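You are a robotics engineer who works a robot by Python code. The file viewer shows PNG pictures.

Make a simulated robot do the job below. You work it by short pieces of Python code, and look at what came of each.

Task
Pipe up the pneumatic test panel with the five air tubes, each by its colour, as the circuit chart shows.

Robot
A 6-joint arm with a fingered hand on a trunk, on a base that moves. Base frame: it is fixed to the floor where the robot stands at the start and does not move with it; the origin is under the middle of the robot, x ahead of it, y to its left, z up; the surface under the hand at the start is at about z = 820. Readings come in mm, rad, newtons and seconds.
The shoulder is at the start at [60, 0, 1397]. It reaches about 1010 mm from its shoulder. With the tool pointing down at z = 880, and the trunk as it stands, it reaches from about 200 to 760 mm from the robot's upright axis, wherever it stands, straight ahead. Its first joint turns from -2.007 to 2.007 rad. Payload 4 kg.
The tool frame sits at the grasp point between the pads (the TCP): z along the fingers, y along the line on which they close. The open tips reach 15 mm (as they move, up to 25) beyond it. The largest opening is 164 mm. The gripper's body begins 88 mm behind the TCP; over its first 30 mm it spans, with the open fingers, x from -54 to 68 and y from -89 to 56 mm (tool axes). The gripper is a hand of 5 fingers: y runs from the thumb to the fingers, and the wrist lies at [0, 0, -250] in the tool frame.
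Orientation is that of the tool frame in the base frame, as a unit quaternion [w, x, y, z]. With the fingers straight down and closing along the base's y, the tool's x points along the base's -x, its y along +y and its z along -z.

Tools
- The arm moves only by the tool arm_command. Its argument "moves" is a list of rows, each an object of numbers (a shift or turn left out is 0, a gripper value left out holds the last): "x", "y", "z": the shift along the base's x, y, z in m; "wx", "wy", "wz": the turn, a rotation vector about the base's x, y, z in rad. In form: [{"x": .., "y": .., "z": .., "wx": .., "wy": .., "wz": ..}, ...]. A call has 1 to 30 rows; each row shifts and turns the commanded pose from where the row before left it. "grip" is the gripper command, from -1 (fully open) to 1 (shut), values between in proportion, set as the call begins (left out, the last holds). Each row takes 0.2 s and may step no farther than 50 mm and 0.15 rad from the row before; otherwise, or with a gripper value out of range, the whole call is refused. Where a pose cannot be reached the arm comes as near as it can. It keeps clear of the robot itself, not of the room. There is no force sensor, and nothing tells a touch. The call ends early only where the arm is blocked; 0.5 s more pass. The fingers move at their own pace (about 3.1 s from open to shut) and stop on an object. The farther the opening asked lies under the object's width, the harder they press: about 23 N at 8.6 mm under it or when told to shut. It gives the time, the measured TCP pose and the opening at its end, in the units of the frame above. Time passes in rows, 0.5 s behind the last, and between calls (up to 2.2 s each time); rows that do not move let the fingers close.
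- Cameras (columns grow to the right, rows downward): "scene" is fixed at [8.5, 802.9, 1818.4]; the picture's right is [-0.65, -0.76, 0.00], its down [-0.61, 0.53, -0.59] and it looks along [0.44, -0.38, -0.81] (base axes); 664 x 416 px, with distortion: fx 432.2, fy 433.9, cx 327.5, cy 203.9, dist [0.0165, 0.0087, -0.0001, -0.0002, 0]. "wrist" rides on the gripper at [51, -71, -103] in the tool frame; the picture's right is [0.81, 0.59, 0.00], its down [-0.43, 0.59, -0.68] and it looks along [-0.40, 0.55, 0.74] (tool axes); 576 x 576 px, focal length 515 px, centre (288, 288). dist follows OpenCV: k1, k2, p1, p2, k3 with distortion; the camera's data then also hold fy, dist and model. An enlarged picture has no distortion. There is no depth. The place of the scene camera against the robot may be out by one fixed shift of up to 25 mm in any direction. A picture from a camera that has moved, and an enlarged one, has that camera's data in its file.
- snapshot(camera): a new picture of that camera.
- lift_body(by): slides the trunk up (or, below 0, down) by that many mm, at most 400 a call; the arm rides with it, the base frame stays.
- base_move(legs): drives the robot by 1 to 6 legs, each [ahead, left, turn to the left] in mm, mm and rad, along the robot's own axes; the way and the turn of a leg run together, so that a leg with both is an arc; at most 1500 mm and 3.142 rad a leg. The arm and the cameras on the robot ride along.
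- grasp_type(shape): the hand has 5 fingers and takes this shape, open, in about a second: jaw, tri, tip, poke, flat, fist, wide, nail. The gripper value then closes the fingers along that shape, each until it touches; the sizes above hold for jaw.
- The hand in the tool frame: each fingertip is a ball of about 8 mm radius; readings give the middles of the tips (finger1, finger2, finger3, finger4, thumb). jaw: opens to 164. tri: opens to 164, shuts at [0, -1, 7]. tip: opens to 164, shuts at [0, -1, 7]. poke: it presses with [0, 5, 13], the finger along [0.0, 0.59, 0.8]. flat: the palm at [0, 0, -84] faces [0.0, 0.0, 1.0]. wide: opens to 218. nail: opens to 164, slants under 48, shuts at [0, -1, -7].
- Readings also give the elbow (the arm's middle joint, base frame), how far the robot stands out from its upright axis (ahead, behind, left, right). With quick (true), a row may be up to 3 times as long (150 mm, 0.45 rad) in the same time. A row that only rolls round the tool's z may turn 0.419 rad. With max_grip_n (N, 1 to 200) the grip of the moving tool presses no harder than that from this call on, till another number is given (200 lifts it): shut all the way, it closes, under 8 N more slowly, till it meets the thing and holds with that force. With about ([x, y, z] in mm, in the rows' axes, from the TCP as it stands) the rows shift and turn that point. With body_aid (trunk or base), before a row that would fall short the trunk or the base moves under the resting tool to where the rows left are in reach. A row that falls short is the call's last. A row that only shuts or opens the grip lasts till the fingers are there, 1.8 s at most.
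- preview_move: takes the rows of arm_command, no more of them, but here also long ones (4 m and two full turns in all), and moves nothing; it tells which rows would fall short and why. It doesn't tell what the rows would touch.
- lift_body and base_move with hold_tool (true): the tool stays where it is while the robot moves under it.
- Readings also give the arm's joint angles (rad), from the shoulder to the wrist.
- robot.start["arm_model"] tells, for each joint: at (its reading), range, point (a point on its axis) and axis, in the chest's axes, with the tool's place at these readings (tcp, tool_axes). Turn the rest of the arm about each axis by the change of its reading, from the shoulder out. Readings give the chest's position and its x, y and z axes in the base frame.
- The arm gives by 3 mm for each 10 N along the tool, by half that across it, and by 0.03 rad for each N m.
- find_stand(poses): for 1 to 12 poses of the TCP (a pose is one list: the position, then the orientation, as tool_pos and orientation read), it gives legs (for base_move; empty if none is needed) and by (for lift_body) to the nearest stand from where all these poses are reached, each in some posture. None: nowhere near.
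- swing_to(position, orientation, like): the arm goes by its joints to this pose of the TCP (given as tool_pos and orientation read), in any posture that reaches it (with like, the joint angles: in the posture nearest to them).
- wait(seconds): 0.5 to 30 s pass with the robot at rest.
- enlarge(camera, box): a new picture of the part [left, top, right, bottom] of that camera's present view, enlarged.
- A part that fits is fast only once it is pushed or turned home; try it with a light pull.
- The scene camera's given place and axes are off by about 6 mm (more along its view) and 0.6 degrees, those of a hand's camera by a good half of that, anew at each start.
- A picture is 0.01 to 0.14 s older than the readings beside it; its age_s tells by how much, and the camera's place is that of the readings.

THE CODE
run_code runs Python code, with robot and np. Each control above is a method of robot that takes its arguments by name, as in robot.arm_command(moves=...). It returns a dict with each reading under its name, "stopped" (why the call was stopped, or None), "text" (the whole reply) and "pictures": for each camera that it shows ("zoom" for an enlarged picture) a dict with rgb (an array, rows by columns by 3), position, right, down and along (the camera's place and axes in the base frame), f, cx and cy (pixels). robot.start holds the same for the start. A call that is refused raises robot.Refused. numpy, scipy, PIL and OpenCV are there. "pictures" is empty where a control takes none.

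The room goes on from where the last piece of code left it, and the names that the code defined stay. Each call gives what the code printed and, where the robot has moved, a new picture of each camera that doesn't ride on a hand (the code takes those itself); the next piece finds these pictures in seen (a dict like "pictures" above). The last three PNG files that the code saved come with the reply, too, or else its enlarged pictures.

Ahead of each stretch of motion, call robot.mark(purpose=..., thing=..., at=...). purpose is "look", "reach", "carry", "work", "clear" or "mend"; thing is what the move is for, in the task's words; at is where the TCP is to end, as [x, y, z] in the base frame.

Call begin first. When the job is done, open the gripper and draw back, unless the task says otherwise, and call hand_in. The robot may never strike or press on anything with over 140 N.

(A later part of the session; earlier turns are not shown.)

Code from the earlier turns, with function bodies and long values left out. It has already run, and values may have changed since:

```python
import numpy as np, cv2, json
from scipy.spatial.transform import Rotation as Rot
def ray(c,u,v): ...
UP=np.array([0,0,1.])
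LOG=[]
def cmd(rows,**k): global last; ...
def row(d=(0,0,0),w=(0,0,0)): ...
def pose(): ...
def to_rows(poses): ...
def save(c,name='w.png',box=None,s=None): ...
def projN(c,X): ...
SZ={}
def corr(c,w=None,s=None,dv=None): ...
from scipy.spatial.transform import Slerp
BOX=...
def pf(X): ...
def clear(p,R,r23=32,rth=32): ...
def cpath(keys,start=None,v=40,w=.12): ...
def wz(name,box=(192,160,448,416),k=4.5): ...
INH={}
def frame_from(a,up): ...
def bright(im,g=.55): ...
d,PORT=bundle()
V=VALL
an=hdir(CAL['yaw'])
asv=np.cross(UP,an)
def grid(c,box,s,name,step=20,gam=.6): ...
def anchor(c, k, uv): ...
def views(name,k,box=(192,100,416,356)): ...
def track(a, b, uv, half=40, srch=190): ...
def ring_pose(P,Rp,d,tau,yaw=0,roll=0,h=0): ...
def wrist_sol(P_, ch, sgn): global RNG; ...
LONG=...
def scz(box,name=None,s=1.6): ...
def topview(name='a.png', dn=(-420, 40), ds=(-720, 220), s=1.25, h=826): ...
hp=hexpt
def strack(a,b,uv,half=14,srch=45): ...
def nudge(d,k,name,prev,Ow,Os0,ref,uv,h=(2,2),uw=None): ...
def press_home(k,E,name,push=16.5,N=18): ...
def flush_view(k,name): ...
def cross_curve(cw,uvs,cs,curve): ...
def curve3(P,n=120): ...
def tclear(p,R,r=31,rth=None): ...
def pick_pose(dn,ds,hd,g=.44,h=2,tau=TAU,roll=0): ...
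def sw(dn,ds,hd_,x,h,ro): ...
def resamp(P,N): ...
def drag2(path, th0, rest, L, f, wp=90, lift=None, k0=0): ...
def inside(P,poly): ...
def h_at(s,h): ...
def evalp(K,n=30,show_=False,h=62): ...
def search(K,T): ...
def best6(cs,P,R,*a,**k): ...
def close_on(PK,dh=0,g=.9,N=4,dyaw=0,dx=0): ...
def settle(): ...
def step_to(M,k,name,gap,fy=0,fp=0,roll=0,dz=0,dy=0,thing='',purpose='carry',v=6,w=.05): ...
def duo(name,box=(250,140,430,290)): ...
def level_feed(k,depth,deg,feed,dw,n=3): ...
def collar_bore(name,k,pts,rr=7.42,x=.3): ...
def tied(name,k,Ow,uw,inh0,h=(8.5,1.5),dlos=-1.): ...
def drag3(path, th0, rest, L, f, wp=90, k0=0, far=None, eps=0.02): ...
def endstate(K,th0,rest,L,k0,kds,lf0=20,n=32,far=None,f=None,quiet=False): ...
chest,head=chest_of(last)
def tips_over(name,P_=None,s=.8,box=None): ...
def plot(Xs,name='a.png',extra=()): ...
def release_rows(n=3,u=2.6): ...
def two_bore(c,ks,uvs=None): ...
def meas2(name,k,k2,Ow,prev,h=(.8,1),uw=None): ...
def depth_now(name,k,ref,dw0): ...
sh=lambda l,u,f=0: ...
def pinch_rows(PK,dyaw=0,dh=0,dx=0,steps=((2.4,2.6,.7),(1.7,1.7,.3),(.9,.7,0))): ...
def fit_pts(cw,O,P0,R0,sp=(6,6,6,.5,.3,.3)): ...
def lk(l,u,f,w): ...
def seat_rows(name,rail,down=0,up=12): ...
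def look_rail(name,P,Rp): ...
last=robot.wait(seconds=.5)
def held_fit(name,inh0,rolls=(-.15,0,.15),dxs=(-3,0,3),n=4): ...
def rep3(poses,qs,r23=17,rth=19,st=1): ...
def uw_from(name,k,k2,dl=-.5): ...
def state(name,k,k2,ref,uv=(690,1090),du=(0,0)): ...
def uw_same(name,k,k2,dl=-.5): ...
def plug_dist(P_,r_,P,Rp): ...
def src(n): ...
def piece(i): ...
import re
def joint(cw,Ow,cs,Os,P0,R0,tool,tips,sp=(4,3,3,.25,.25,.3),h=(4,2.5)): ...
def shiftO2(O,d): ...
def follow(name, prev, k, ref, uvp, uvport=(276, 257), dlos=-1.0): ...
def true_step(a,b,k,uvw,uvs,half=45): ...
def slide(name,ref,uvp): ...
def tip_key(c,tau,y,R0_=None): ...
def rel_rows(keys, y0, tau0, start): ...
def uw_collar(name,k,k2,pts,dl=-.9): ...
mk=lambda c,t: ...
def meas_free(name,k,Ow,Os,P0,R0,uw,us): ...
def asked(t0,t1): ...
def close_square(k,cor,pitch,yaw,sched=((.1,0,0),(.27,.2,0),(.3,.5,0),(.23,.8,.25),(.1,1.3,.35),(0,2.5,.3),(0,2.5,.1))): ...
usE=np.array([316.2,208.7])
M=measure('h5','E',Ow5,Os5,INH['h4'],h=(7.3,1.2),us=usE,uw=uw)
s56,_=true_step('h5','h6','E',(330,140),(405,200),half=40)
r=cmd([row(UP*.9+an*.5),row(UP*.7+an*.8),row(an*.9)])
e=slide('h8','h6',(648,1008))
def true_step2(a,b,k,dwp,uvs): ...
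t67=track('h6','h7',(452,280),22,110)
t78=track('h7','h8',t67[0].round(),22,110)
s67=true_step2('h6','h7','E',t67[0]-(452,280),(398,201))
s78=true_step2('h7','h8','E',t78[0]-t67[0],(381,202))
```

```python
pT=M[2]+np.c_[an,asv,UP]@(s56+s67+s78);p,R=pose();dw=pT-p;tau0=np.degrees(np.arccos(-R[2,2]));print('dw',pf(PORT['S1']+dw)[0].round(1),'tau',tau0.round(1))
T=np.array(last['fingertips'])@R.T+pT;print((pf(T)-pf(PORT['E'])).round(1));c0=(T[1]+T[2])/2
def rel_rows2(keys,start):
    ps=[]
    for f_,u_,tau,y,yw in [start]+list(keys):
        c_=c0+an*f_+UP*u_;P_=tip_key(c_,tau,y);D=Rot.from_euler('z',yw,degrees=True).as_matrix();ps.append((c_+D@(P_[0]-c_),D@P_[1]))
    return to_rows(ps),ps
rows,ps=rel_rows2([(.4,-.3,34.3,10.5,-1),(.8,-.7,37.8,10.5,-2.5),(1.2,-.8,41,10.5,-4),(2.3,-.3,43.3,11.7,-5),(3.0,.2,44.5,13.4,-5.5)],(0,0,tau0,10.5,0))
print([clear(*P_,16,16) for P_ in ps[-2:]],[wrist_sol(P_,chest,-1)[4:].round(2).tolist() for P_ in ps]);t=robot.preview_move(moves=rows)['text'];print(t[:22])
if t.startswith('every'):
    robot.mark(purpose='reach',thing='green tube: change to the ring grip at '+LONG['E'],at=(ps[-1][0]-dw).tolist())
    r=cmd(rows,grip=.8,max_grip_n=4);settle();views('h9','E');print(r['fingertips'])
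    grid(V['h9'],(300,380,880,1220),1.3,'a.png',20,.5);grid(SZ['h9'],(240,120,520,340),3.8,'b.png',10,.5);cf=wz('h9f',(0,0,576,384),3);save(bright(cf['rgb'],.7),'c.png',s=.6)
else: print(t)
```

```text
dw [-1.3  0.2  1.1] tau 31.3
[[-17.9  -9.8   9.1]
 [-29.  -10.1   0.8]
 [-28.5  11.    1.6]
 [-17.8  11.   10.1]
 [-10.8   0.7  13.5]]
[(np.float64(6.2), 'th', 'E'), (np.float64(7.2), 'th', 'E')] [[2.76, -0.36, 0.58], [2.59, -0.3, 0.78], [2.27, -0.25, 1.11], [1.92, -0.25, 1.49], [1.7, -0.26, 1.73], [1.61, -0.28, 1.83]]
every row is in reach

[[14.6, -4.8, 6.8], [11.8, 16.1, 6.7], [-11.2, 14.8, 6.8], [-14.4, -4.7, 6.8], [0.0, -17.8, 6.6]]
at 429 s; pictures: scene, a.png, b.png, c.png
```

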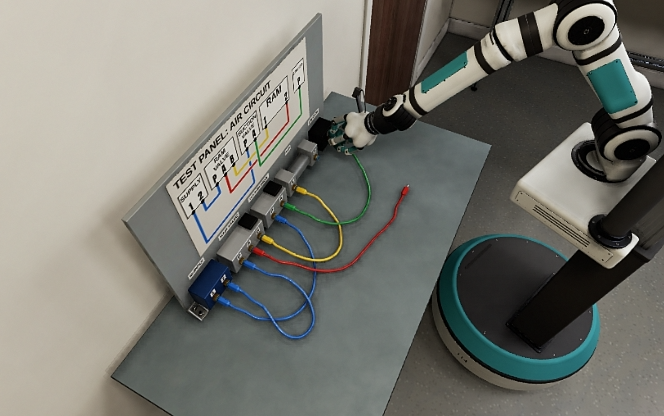

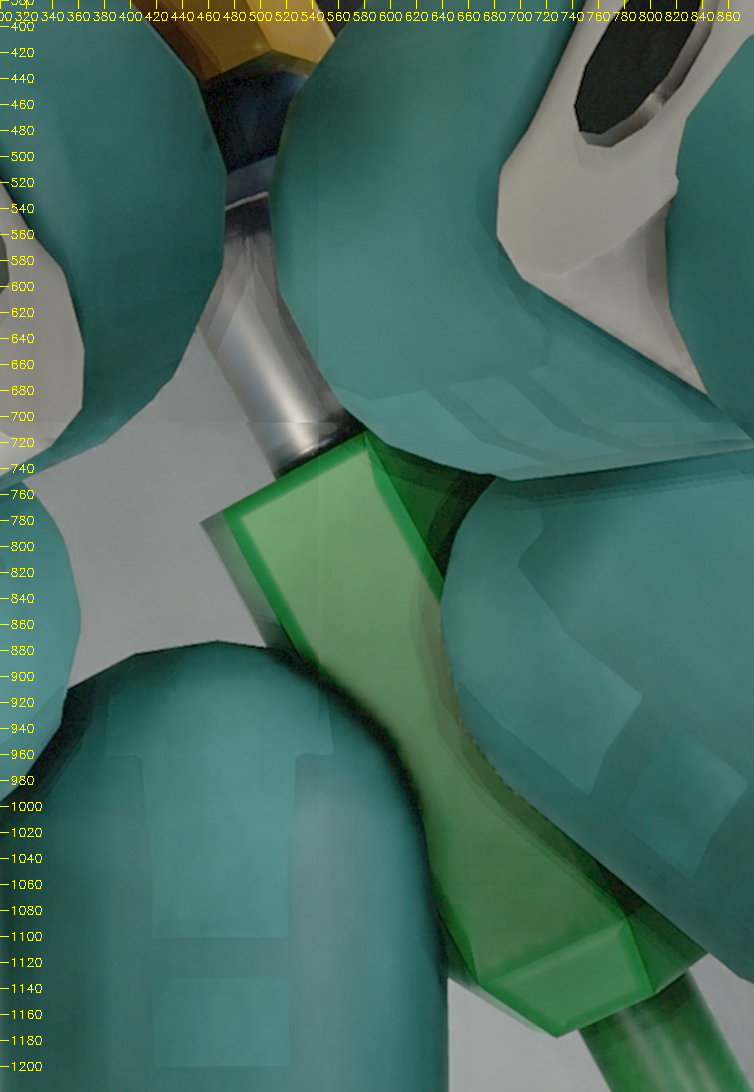

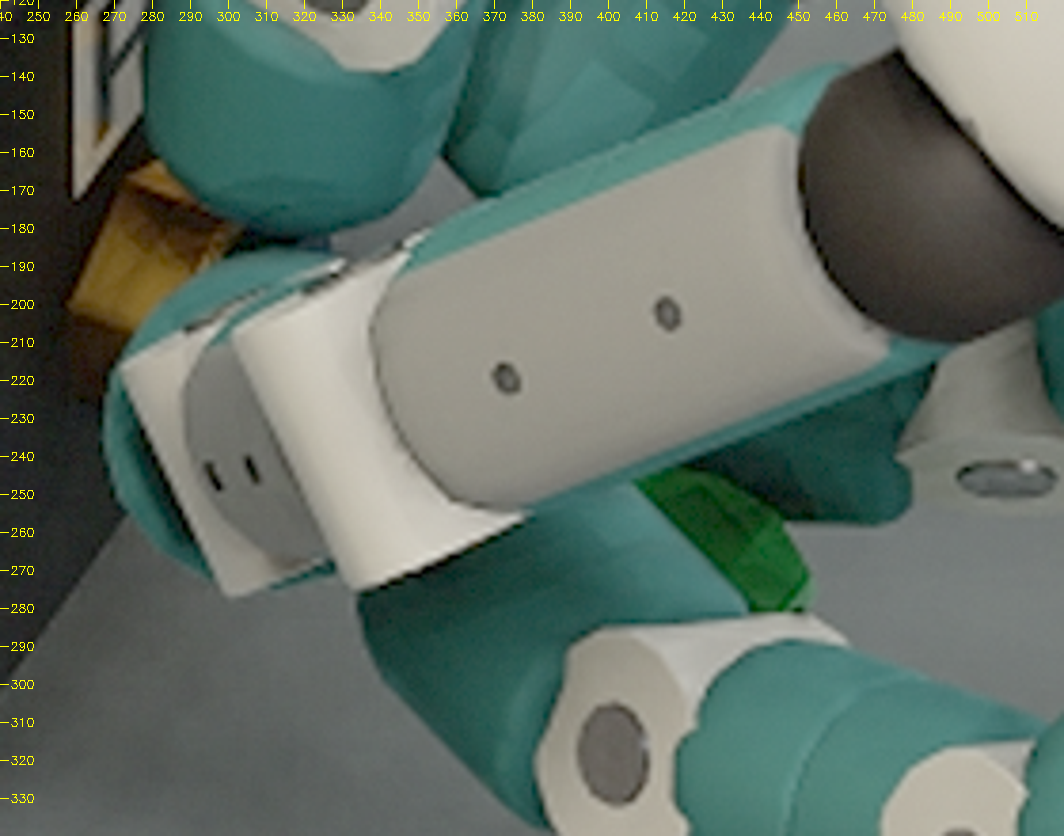

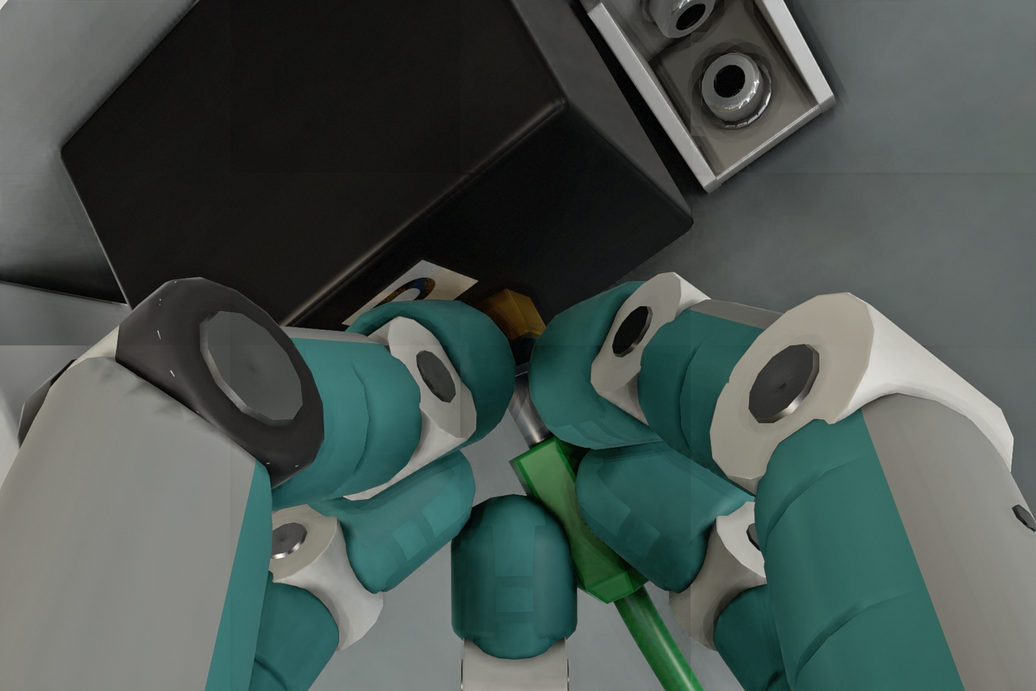

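```python
cw4,_=anchor(V['h4'],'E',(237.7,254.));o,d=ray(cw4,260,89);NV=o+d*((PORT['E']+an*5.6-o)@an)/(d@an);print('nut corner',(pf(NV)-pf(PORT['E'])).round(1))
def uw_nut(name,k,uv,X):
    c=corr(V[name]);o,dr=ray(c,*uv);c['position']=X-dr*((X-o)@dr);return projN(c,PORT[k][None])[0]
print('check on h6',uw_nut('h6','E',(391,211),NV),'vs',(338.25+11,325.3+27))
uw=uw_nut('h9','E',(508,415),NV);print(uw)
Ow=[('p',hp(0,0),(455,782),1.5),('p',hp(0,60),(473,773),2),('p',hp(0,120),(583,712),1.5),('p',hp(-24,60),(666,1141),2),('p',hp(-28,60,5),(728,1177),1.5),('p',hp(-28,120,5),(804,1143),2),('p',hp(-24,120),(781,1082),2.5),('l',(hp(-24,0),hp(0,0)),[(505,877)],1.5),('l',(hp(-24,120),hp(0,120)),[(641,826)],2.5),('s',-1,[(452,637),(512,746)],1.2)]
Os=[('p',hp(-24,120),(444,255),1.5),('p',hp(-28,120,5),(453,271),1.2),('l',(hp(-24,120),hp(0,120)),[(425,244)],1.2)]
M=meas_free('h9','E',Ow,Os,PORT['E']-an*10-UP*3,frame_from(an*.97+UP*.25,UP),uw,usE);P,Rp,p,R,dw=M;F=frame_from(Rp[:,0],UP);print(((V['h9']['tips']@R.T+p-P)@F).round(1),pf(PORT['S1']+dw).round(1))
```

```text
nut corner [[ 5.6 -6.8  2.2]]
check on h6 [351.17 365.06] vs (349.25, 352.3)
[475.34 565.05]
bore px [475.3 565.1] offset [-1.3  1.3  0.1]
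res [-0.5  0.2 -0.4 -0.5 -0.7  0.2  1.4 -1.9 -0.   0.4 -0.8  0.5  0.1  1.2 -0.1 -0.6 -0.7  0.4  0.5  0.1  0.8  0.7 -0.5 -0.   0.3  0.2  0.   0.2 -0.2  0.4  0.5
 -0.2] sd [0.08 0.09 0.24 0.01 0.01 0.   0.44] dlos -0.38
tip rel port (in,left,up) [2.9 0.1 0.2] yaw(left+),pitch(down+),roll [ -3.9 -11.2   1.9]
[[  2.2 -15.6  17.1]
 [-15.3 -13.    5.7]
 [-14.6  10.    6.5]
 [  1.6  13.4  17.3]
 [ 12.7  -0.9  24.5]] [[-1.4  1.2  0.4]]
at 429 s; pictures: a.png
```

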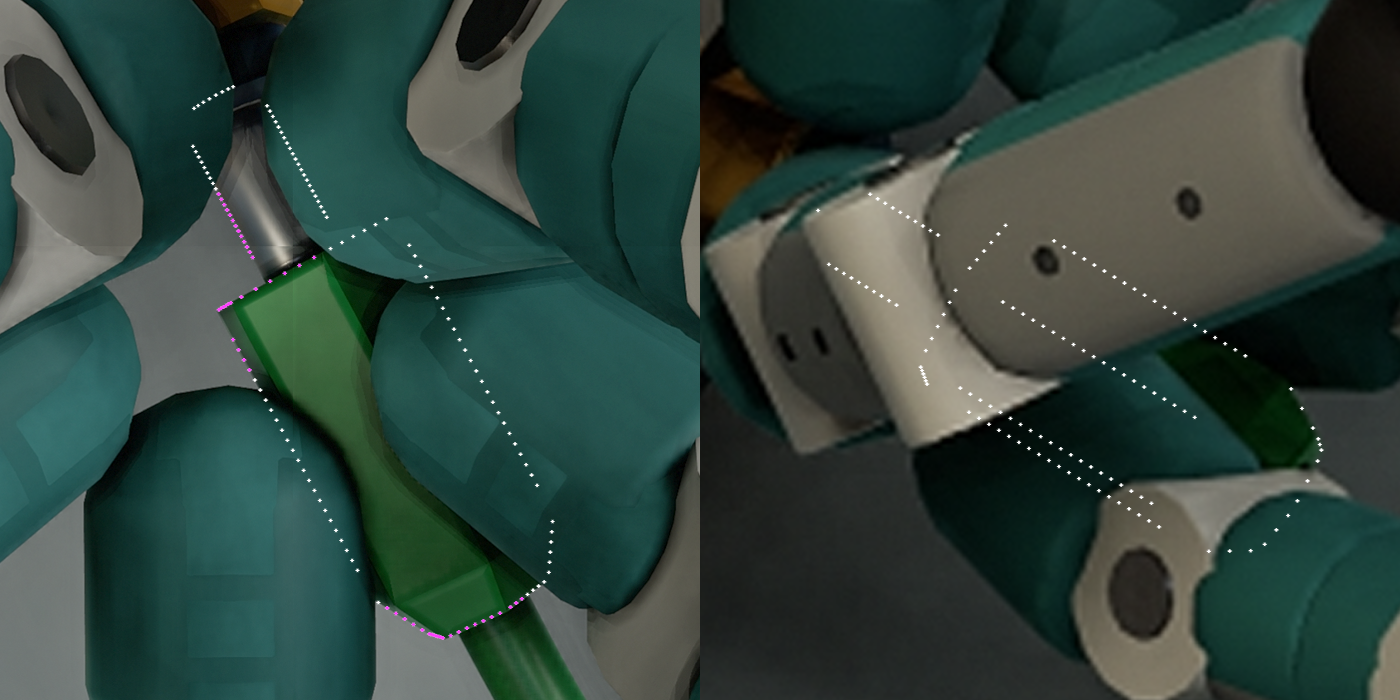

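```python
cw6,_=anchor(V['h6'],'E',(349.5,352.));rs=[ray(cw4,260,89),ray(cw6,391,211)]
A=sum(np.eye(3)-np.outer(d,d) for o,d in rs);b=sum((np.eye(3)-np.outer(d,d))@o for o,d in rs);NV=np.linalg.solve(A,b);print('nut corner',(pf(NV)-pf(PORT['E'])).round(1))
uw=uw_nut('h9','E',(508,415),NV);print(uw)
M=meas_free('h9','E',Ow,Os,P,Rp,uw,usE);P,Rp,p,R,dw=M;F=frame_from(Rp[:,0],UP);print(((V['h9']['tips']@R.T+p-P)@F).round(1),pf(PORT['S1']+dw).round(1))
cc=corr(V['h9']);cc['position']=cc['position']+dw;th_=np.radians(np.arange(60,150,15));print(projN(cc,PORT['E']+3.85*(np.outer(np.cos(th_),asv)+np.outer(np.sin(th_),UP))).round(0).tolist())
```

```text
nut corner [[ 4.5 -7.5  4.8]]
[475.35 560.92]
bore px [475.4 560.9] offset [-1.5  1.5  0.1]
res [-0.5  0.2 -0.4 -0.7 -0.8  0.   1.4 -1.9 -0.   0.4 -0.8  0.5  0.1  1.2 -0.1 -0.6 -0.7  0.4  0.8  0.3  1.3  1.  -0.5 -0.1  0.   0.  -0.   0.   0.   0.4  0.7
 -0.1] sd [0.08 0.09 0.24 0.01 0.01 0.   0.44] dlos -0.38
tip rel port (in,left,up) [2.7 0.2 0.2] yaw(left+),pitch(down+),roll [ -3.8 -11.1   1.9]
[[  2.2 -15.6  17. ]
 [-15.4 -13.    5.6]
 [-14.6  10.    6.4]
 [  1.6  13.4  17.2]
 [ 12.6  -0.9  24.5]] [[-1.6  1.3  0.4]]
[[425.0, 575.0], [435.0, 566.0], [447.0, 556.0], [462.0, 547.0], [477.0, 539.0], [493.0, 532.0]]
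at 429 s; pictures: a.png
```

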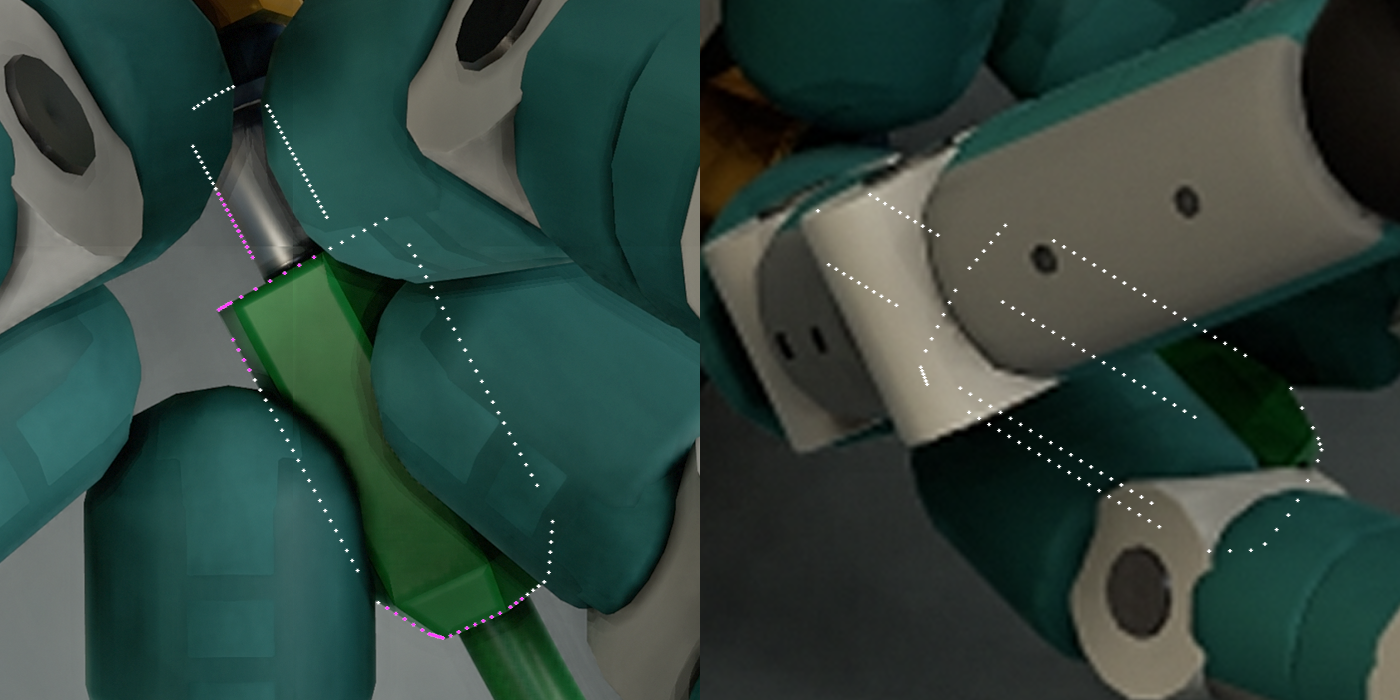

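```python
Tt=V['h9']['tips']@R.T+p;c0=(Tt[1]+Tt[2])/2;pT=p;tau0=np.degrees(np.arccos(-R[2,2]))
rows,ps=rel_rows2([(1.0,-.1,tau0+1.5,15.4,0),(1.8,-.7,tau0+3.2,15.4,0),(2.4,-1.4,tau0+4.5,15.4,0)],(0,0,tau0,15.4,0))
print(tau0,[clear(*ps[-1],r_,r_) for r_ in(17,23.2,24.4)]);r=cmd(rows);settle();views('h10','E');print(r['fingertips'])
tn=track('h9','h10',(505,420),24,90);tf=track('h9','h10',(475,780),30,90);tr_=track('h9','h10',(740,1150),36,90);print(tn,tf,tr_)
grid(V['h10'],(300,380,880,1260),1.3,'a.png',20,.5);grid(SZ['h10'],(240,120,520,340),3.8,'b.png',10,.5)
```

```text
44.55810502991944 [(np.float64(7.8), 'th', 'E'), (np.float64(3.3), 'th', 'box8'), (np.float64(2.5), 'th', 'box8')]
[[14.6, -4.8, 6.8], [9.2, 13.7, 7.3], [-9.6, 13.0, 7.2], [-14.4, -4.7, 6.8], [0.0, -17.8, 6.6]]
(array([524, 434]), 0.86) (array([494, 792]), 0.95) (array([ 757, 1161]), 0.97)
at 430 s; pictures: scene, a.png, b.png
```

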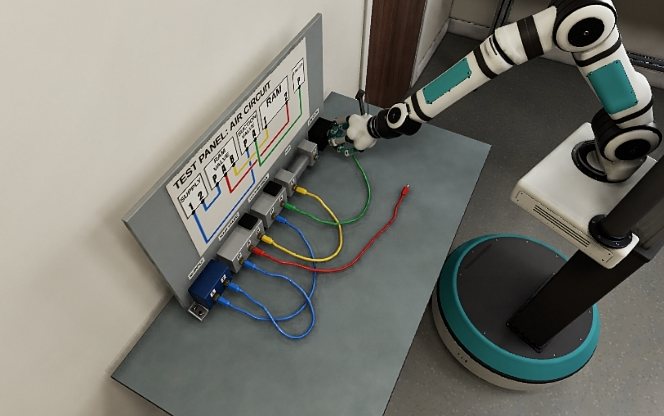

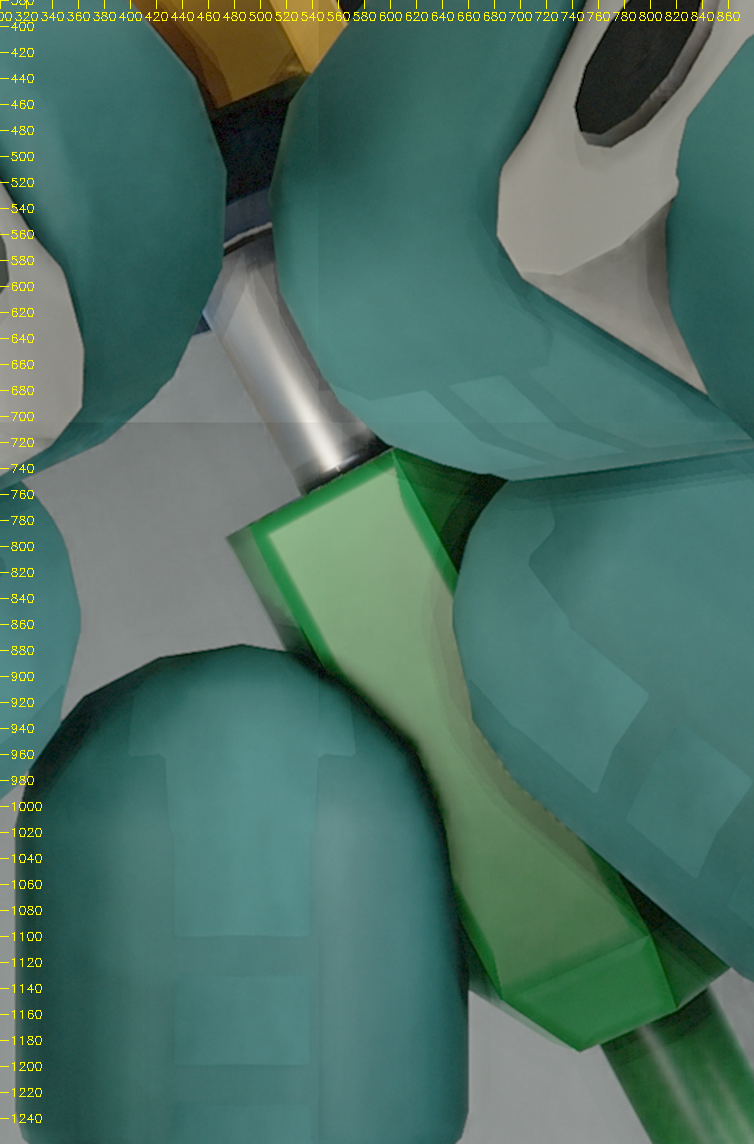

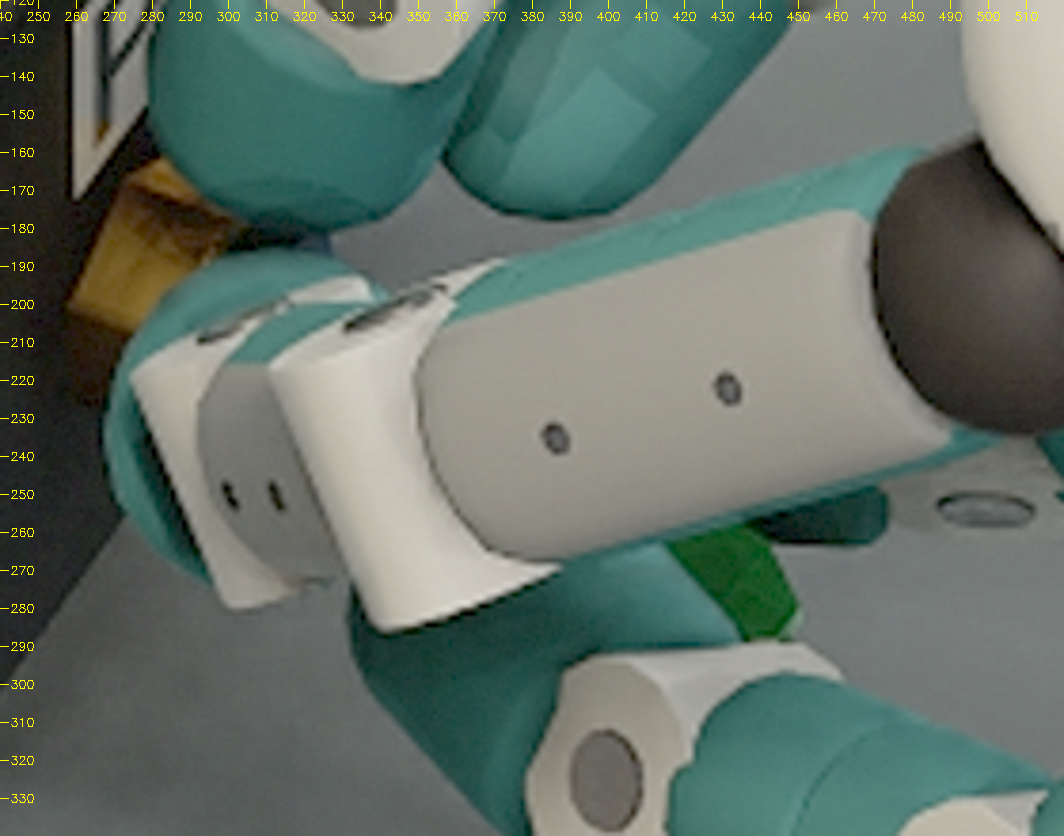

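```python
uw=uw_nut('h10','E',(531,433),NV);print(uw)
Ow=[('p',hp(0,0),(474,794),1.5),('p',hp(0,60),(493,784),2),('p',hp(0,120),(603,724),1.5),('p',hp(-24,60),(685,1150),2),('p',hp(-28,60,5),(746,1188),1.5),('p',hp(-28,120,5),(821,1155),2),('p',hp(-24,120),(800,1096),2.5),('l',(hp(-24,0),hp(0,0)),[(522,879)],1.5),('l',(hp(-24,120),hp(0,120)),[(652,822)],2.5),('s',-1,[(457,622),(533,758)],1.2)]
Os=[('p',hp(-24,120),(441.5,263),1.5),('p',hp(-28,120,5),(450,279),1.2)]
M=meas_free('h10','E',Ow,Os,P,Rp,uw,usE);P,Rp,p,R,dw=M;F=frame_from(Rp[:,0],UP);print(((V['h10']['tips']@R.T+p-P)@F).round(1),pf(PORT['S1']+dw).round(1))
cc=corr(V['h10']);cc['position']=cc['position']+dw;print(projN(cc,PORT['E']+3.85*(np.outer(np.cos(th_),asv)+np.outer(np.sin(th_),UP))).round(0).tolist())
g=ring_pose(P,Rp,20.5,55,yaw=-3,roll=0,h=3.0);S=Slerp([0,1],Rot.from_matrix([R,g[1]]));c0=p+R@[0,0,7];d0=an*.4+UP*3;c1=c0+d0
keys=[mk(c1+UP*4-an*1,.15),mk(c1+UP*4-an*8,.4),mk(c1-an*15+UP*1,.6)]
ps=cpath(keys,start=(p+d0,R),v=6,w=.06);rr=24.4
for P_ in [(p,R)]+ps: print((pf(P_[0]+P_[1]@[0,0,7])-pf(PORT['E'])).round(0),{k_:float(v_) for k_,v_ in plug_dist(P_,rr,P,Rp).items()},clear(*P_,rr,rr))
```

```text
[497.17 582.48]
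bore px [497.2 582.5] offset [-0.6  1.7  0.4]
res [ 0.1 -0.6 -0.3 -0.1 -0.8  0.7  1.2 -1.   0.2  0.1 -0.2  0.1 -0.1  0.3  1.1 -0.5 -1.4  1.   0.6 -0.4  0.6  0.4  0.2 -0.  -0.3 -0.  -0.3 -0.   0.4  0.4 -0.4] sd [0.08 0.09 0.27 0.01 0.01 0.   0.45] dlos -0.47
tip rel port (in,left,up) [3.3 0.1 0.3] yaw(left+),pitch(down+),roll [ -4.  -15.6   1.5]
[[  3.4 -15.1  17.7]
 [-11.9  -9.9   7.2]
 [-11.7   8.9   7.8]
 [  2.7  13.9  18. ]
 [ 13.8  -0.4  25.2]] [[-0.8  1.6  0.8]]
[[446.0, 592.0], [455.0, 583.0], [468.0, 574.0], [482.0, 565.0], [498.0, 557.0], [514.0, 551.0]]
[[-15.   1.  11.]] {'f2': -0.0, 'f3': -1.5, 'th': 20.4, 'f1': 15.4, 'f4': 14.8} (np.float64(3.1), 'th', 'box8')
[[-14.   1.  14.]] {'f2': 0.9, 'f3': -0.4, 'th': 23.3, 'f1': 17.4, 'f4': 16.9} (np.float64(2.7), 'th', 'box8')
[[-14.   1.  16.]] {'f2': 1.6, 'f3': 0.4, 'th': 24.8, 'f1': 18.6, 'f4': 18.1} (np.float64(2.9), 'th', 'box8')
[[-16.   1.  18.]] {'f2': 3.0, 'f3': 1.7, 'th': 26.5, 'f1': 20.4, 'f4': 19.8} (np.float64(4.8), 'th', 'box8')
[[-20.   1.  18.]] {'f2': 3.8, 'f3': 2.1, 'th': 25.5, 'f1': 21.0, 'f4': 20.1} (np.float64(9.7), 'th', 'box8')
[[-25.   1.  17.]] {'f2': 4.3, 'f3': 2.2, 'th': 24.5, 'f1': 21.7, 'f4': 20.4} (np.float64(14.5), 'th', 'box8')
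[[-28.   1.  16.]] {'f2': 8.2, 'f3': 5.7, 'th': 23.1, 'f1': 21.3, 'f4': 19.8} (np.float64(17.4), 'th', 'box8')
[[-29.   1.  15.]] {'f2': 7.9, 'f3': 5.2, 'th': 22.4, 'f1': 21.0, 'f4': 19.3} (np.float64(18.7), 'th', 'E')
at 430 s; pictures: a.png
```

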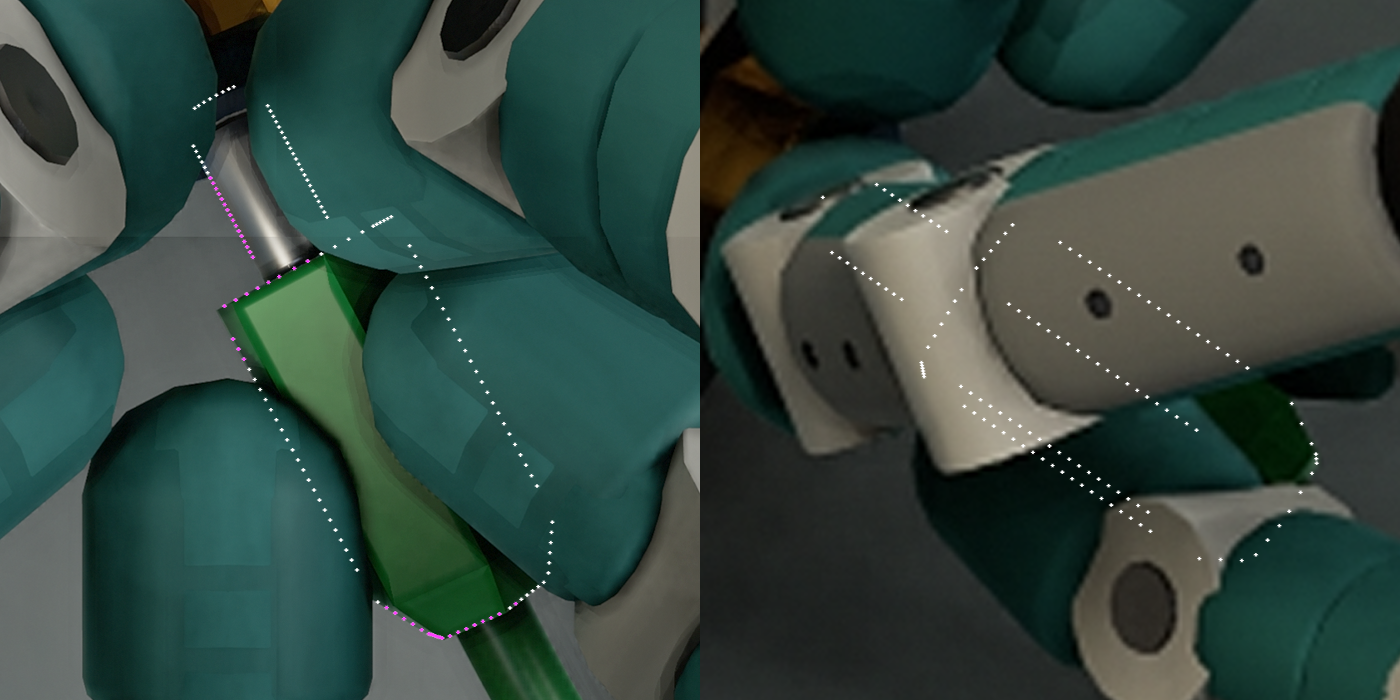

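```python
d0=an*.8+UP*1.0+asv*.3;c1=c0+d0
keys=[mk(c1+UP*4+an*.3,.1),mk(c1+UP*7-an*2,.25),mk(c1+UP*6.5-an*9,.45),mk(c1-an*16+UP*3,.6)]
ps=cpath(keys,start=(p+d0,R),v=6,w=.06);rows=[row(d0*.3),row(d0*.4),row(d0*.3)]+to_rows(ps);t=robot.preview_move(moves=rows)['text'];print(t[:22])
if t.startswith('every'):
    robot.mark(purpose='reach',thing='green tube: change to the ring grip at '+LONG['E'],at=(ps[-1][0]-dw).tolist())
    r=cmd(rows,grip=.6,max_grip_n=4);settle();c,z=views('h11','E');print(r['fingertips']);grid(c,(200,200,900,1100),1.25,'a.png',20,.6);grid(z,(260,140,510,340),4,'b.png',10,.55)
```

```text
every row is in reach

[[22.8, -7.6, 6.8], [12.9, 18.7, 5.9], [-14.9, 18.7, 6.7], [-23.2, -6.6, 7.4], [0.3, -23.7, 6.0]]
at 433 s; pictures: scene, a.png, b.png
```

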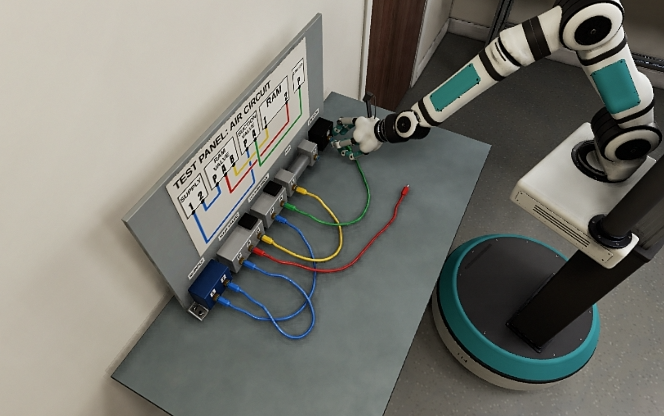

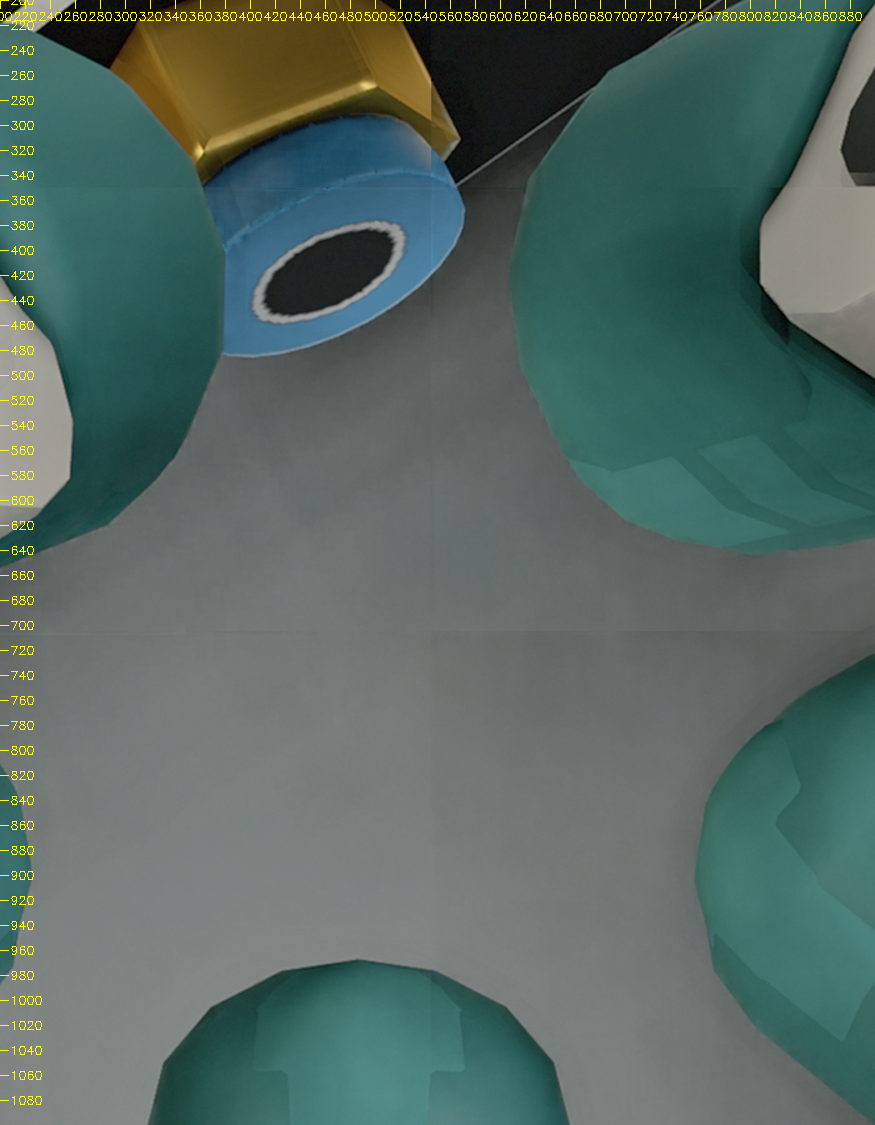

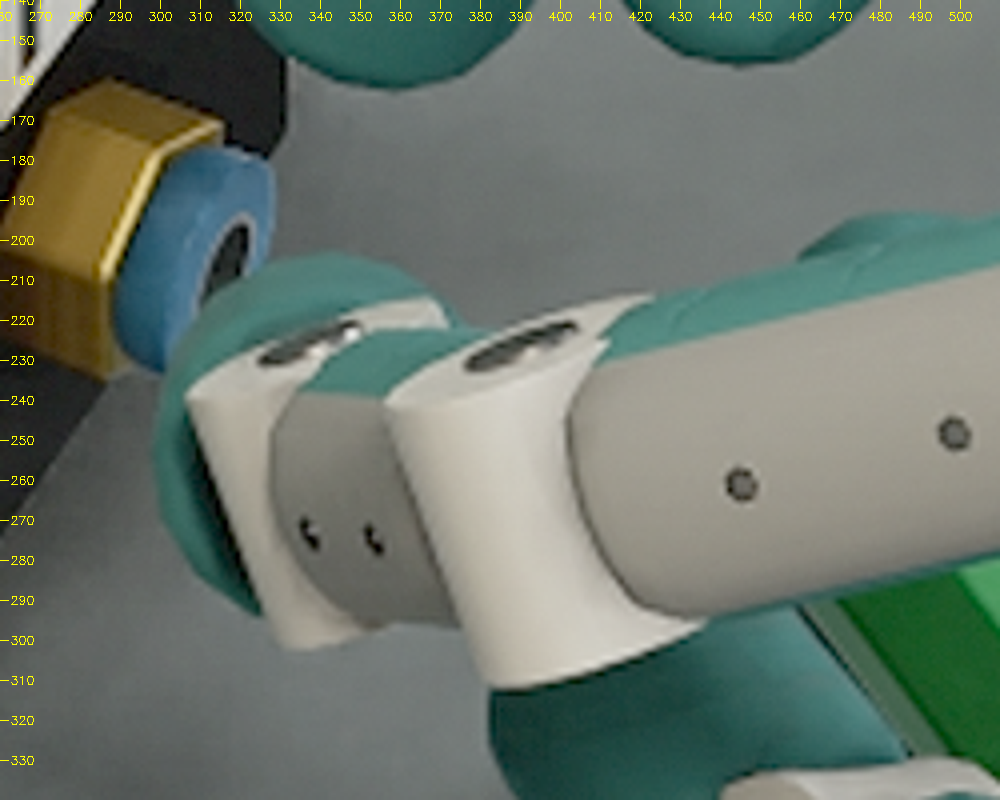

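```python
cf=wz('h11f',(0,0,576,576),1.8);save(bright(cf['rgb'],.65),'a.png',s=1);z=scz((320,120,384,180),'b.png',1.6);topview('c.png',ds=(-820,120))
```

```text
at 433 s; pictures: a.png, b.png, c.png
```

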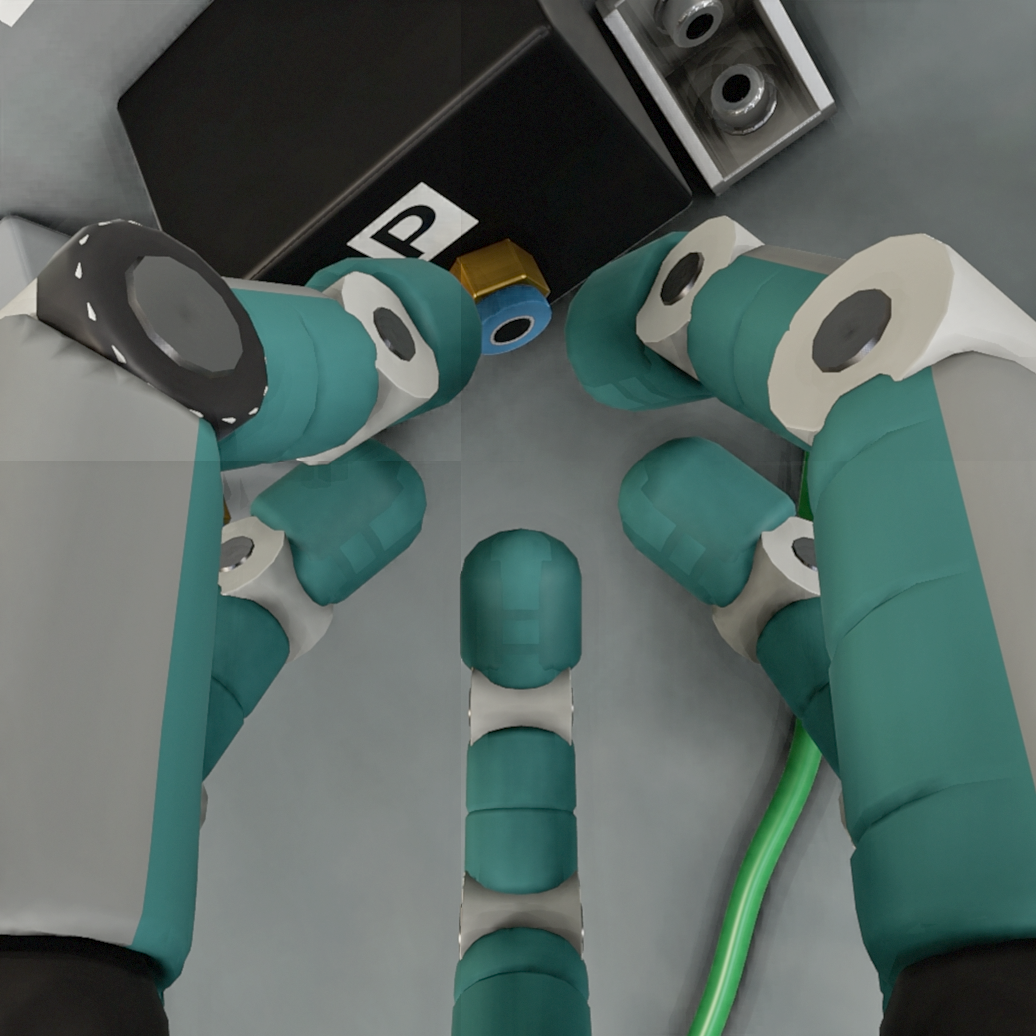

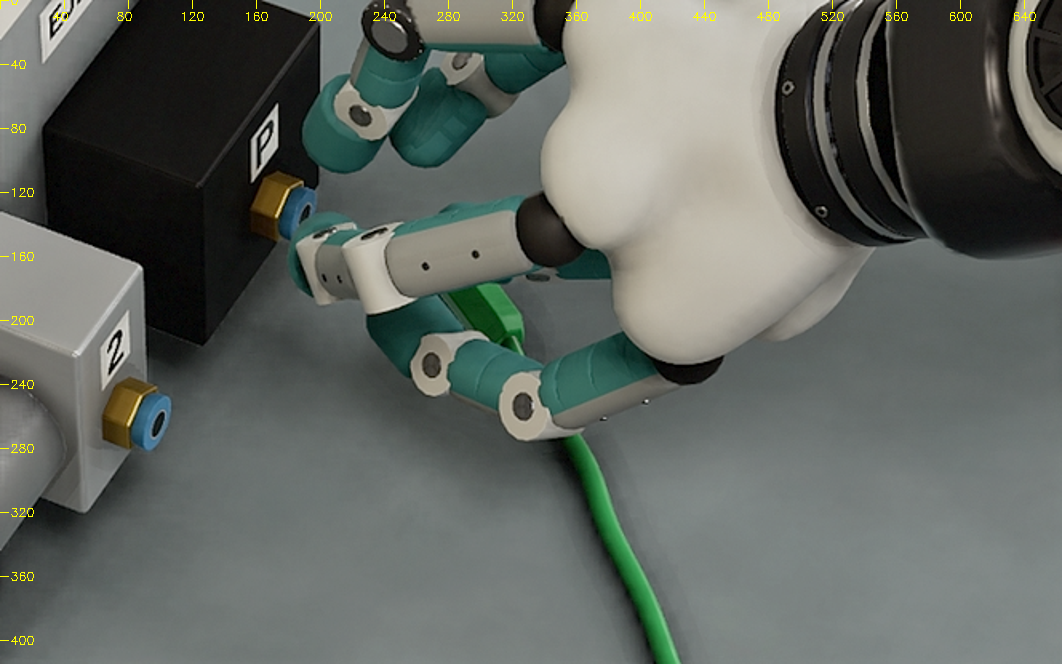

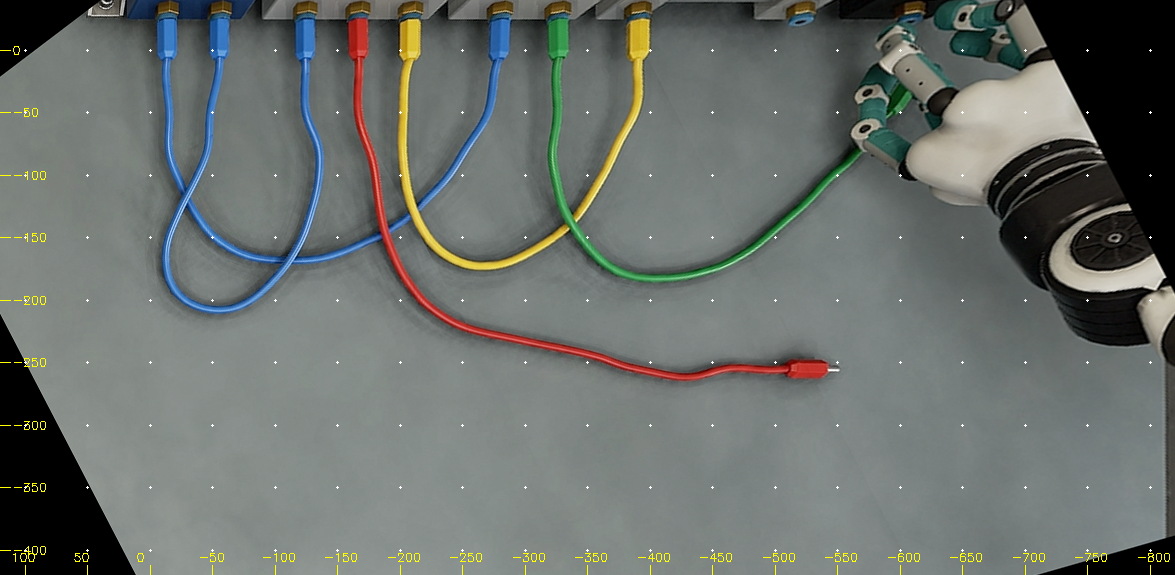

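```python
z=scz((340,138,364,162),'a.png',1.5)
print(BOX)
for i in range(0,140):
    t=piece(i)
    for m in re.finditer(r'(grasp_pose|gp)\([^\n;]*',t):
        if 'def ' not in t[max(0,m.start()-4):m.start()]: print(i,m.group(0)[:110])
print([(r_['t'],k_) for rows_,k_,r_ in LOG[:42] if 'grip' in k_])
```

```text
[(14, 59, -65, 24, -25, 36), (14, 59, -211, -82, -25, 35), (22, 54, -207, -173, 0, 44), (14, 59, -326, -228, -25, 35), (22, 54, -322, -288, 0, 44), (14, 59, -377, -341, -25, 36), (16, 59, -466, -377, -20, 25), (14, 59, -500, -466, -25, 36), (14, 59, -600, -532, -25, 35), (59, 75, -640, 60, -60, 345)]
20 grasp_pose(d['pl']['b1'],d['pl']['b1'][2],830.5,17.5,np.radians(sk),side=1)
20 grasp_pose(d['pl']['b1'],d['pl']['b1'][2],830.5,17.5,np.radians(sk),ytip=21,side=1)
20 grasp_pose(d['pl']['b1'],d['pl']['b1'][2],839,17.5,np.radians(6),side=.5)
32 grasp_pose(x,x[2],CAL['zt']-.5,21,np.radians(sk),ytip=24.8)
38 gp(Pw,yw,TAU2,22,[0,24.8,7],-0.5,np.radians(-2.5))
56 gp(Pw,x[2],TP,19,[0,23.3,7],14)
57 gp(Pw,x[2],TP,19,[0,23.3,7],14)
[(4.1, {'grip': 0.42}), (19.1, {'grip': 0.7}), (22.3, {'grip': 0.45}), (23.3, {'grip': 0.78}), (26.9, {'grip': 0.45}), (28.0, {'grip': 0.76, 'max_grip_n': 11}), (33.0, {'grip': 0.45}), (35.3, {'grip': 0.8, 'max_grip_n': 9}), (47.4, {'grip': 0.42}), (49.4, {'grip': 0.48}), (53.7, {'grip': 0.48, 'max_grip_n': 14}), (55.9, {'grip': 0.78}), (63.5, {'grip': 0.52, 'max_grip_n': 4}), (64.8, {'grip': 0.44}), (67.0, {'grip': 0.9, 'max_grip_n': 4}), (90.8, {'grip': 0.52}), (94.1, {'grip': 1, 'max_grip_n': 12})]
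at 433 s; pictures: a.png
```

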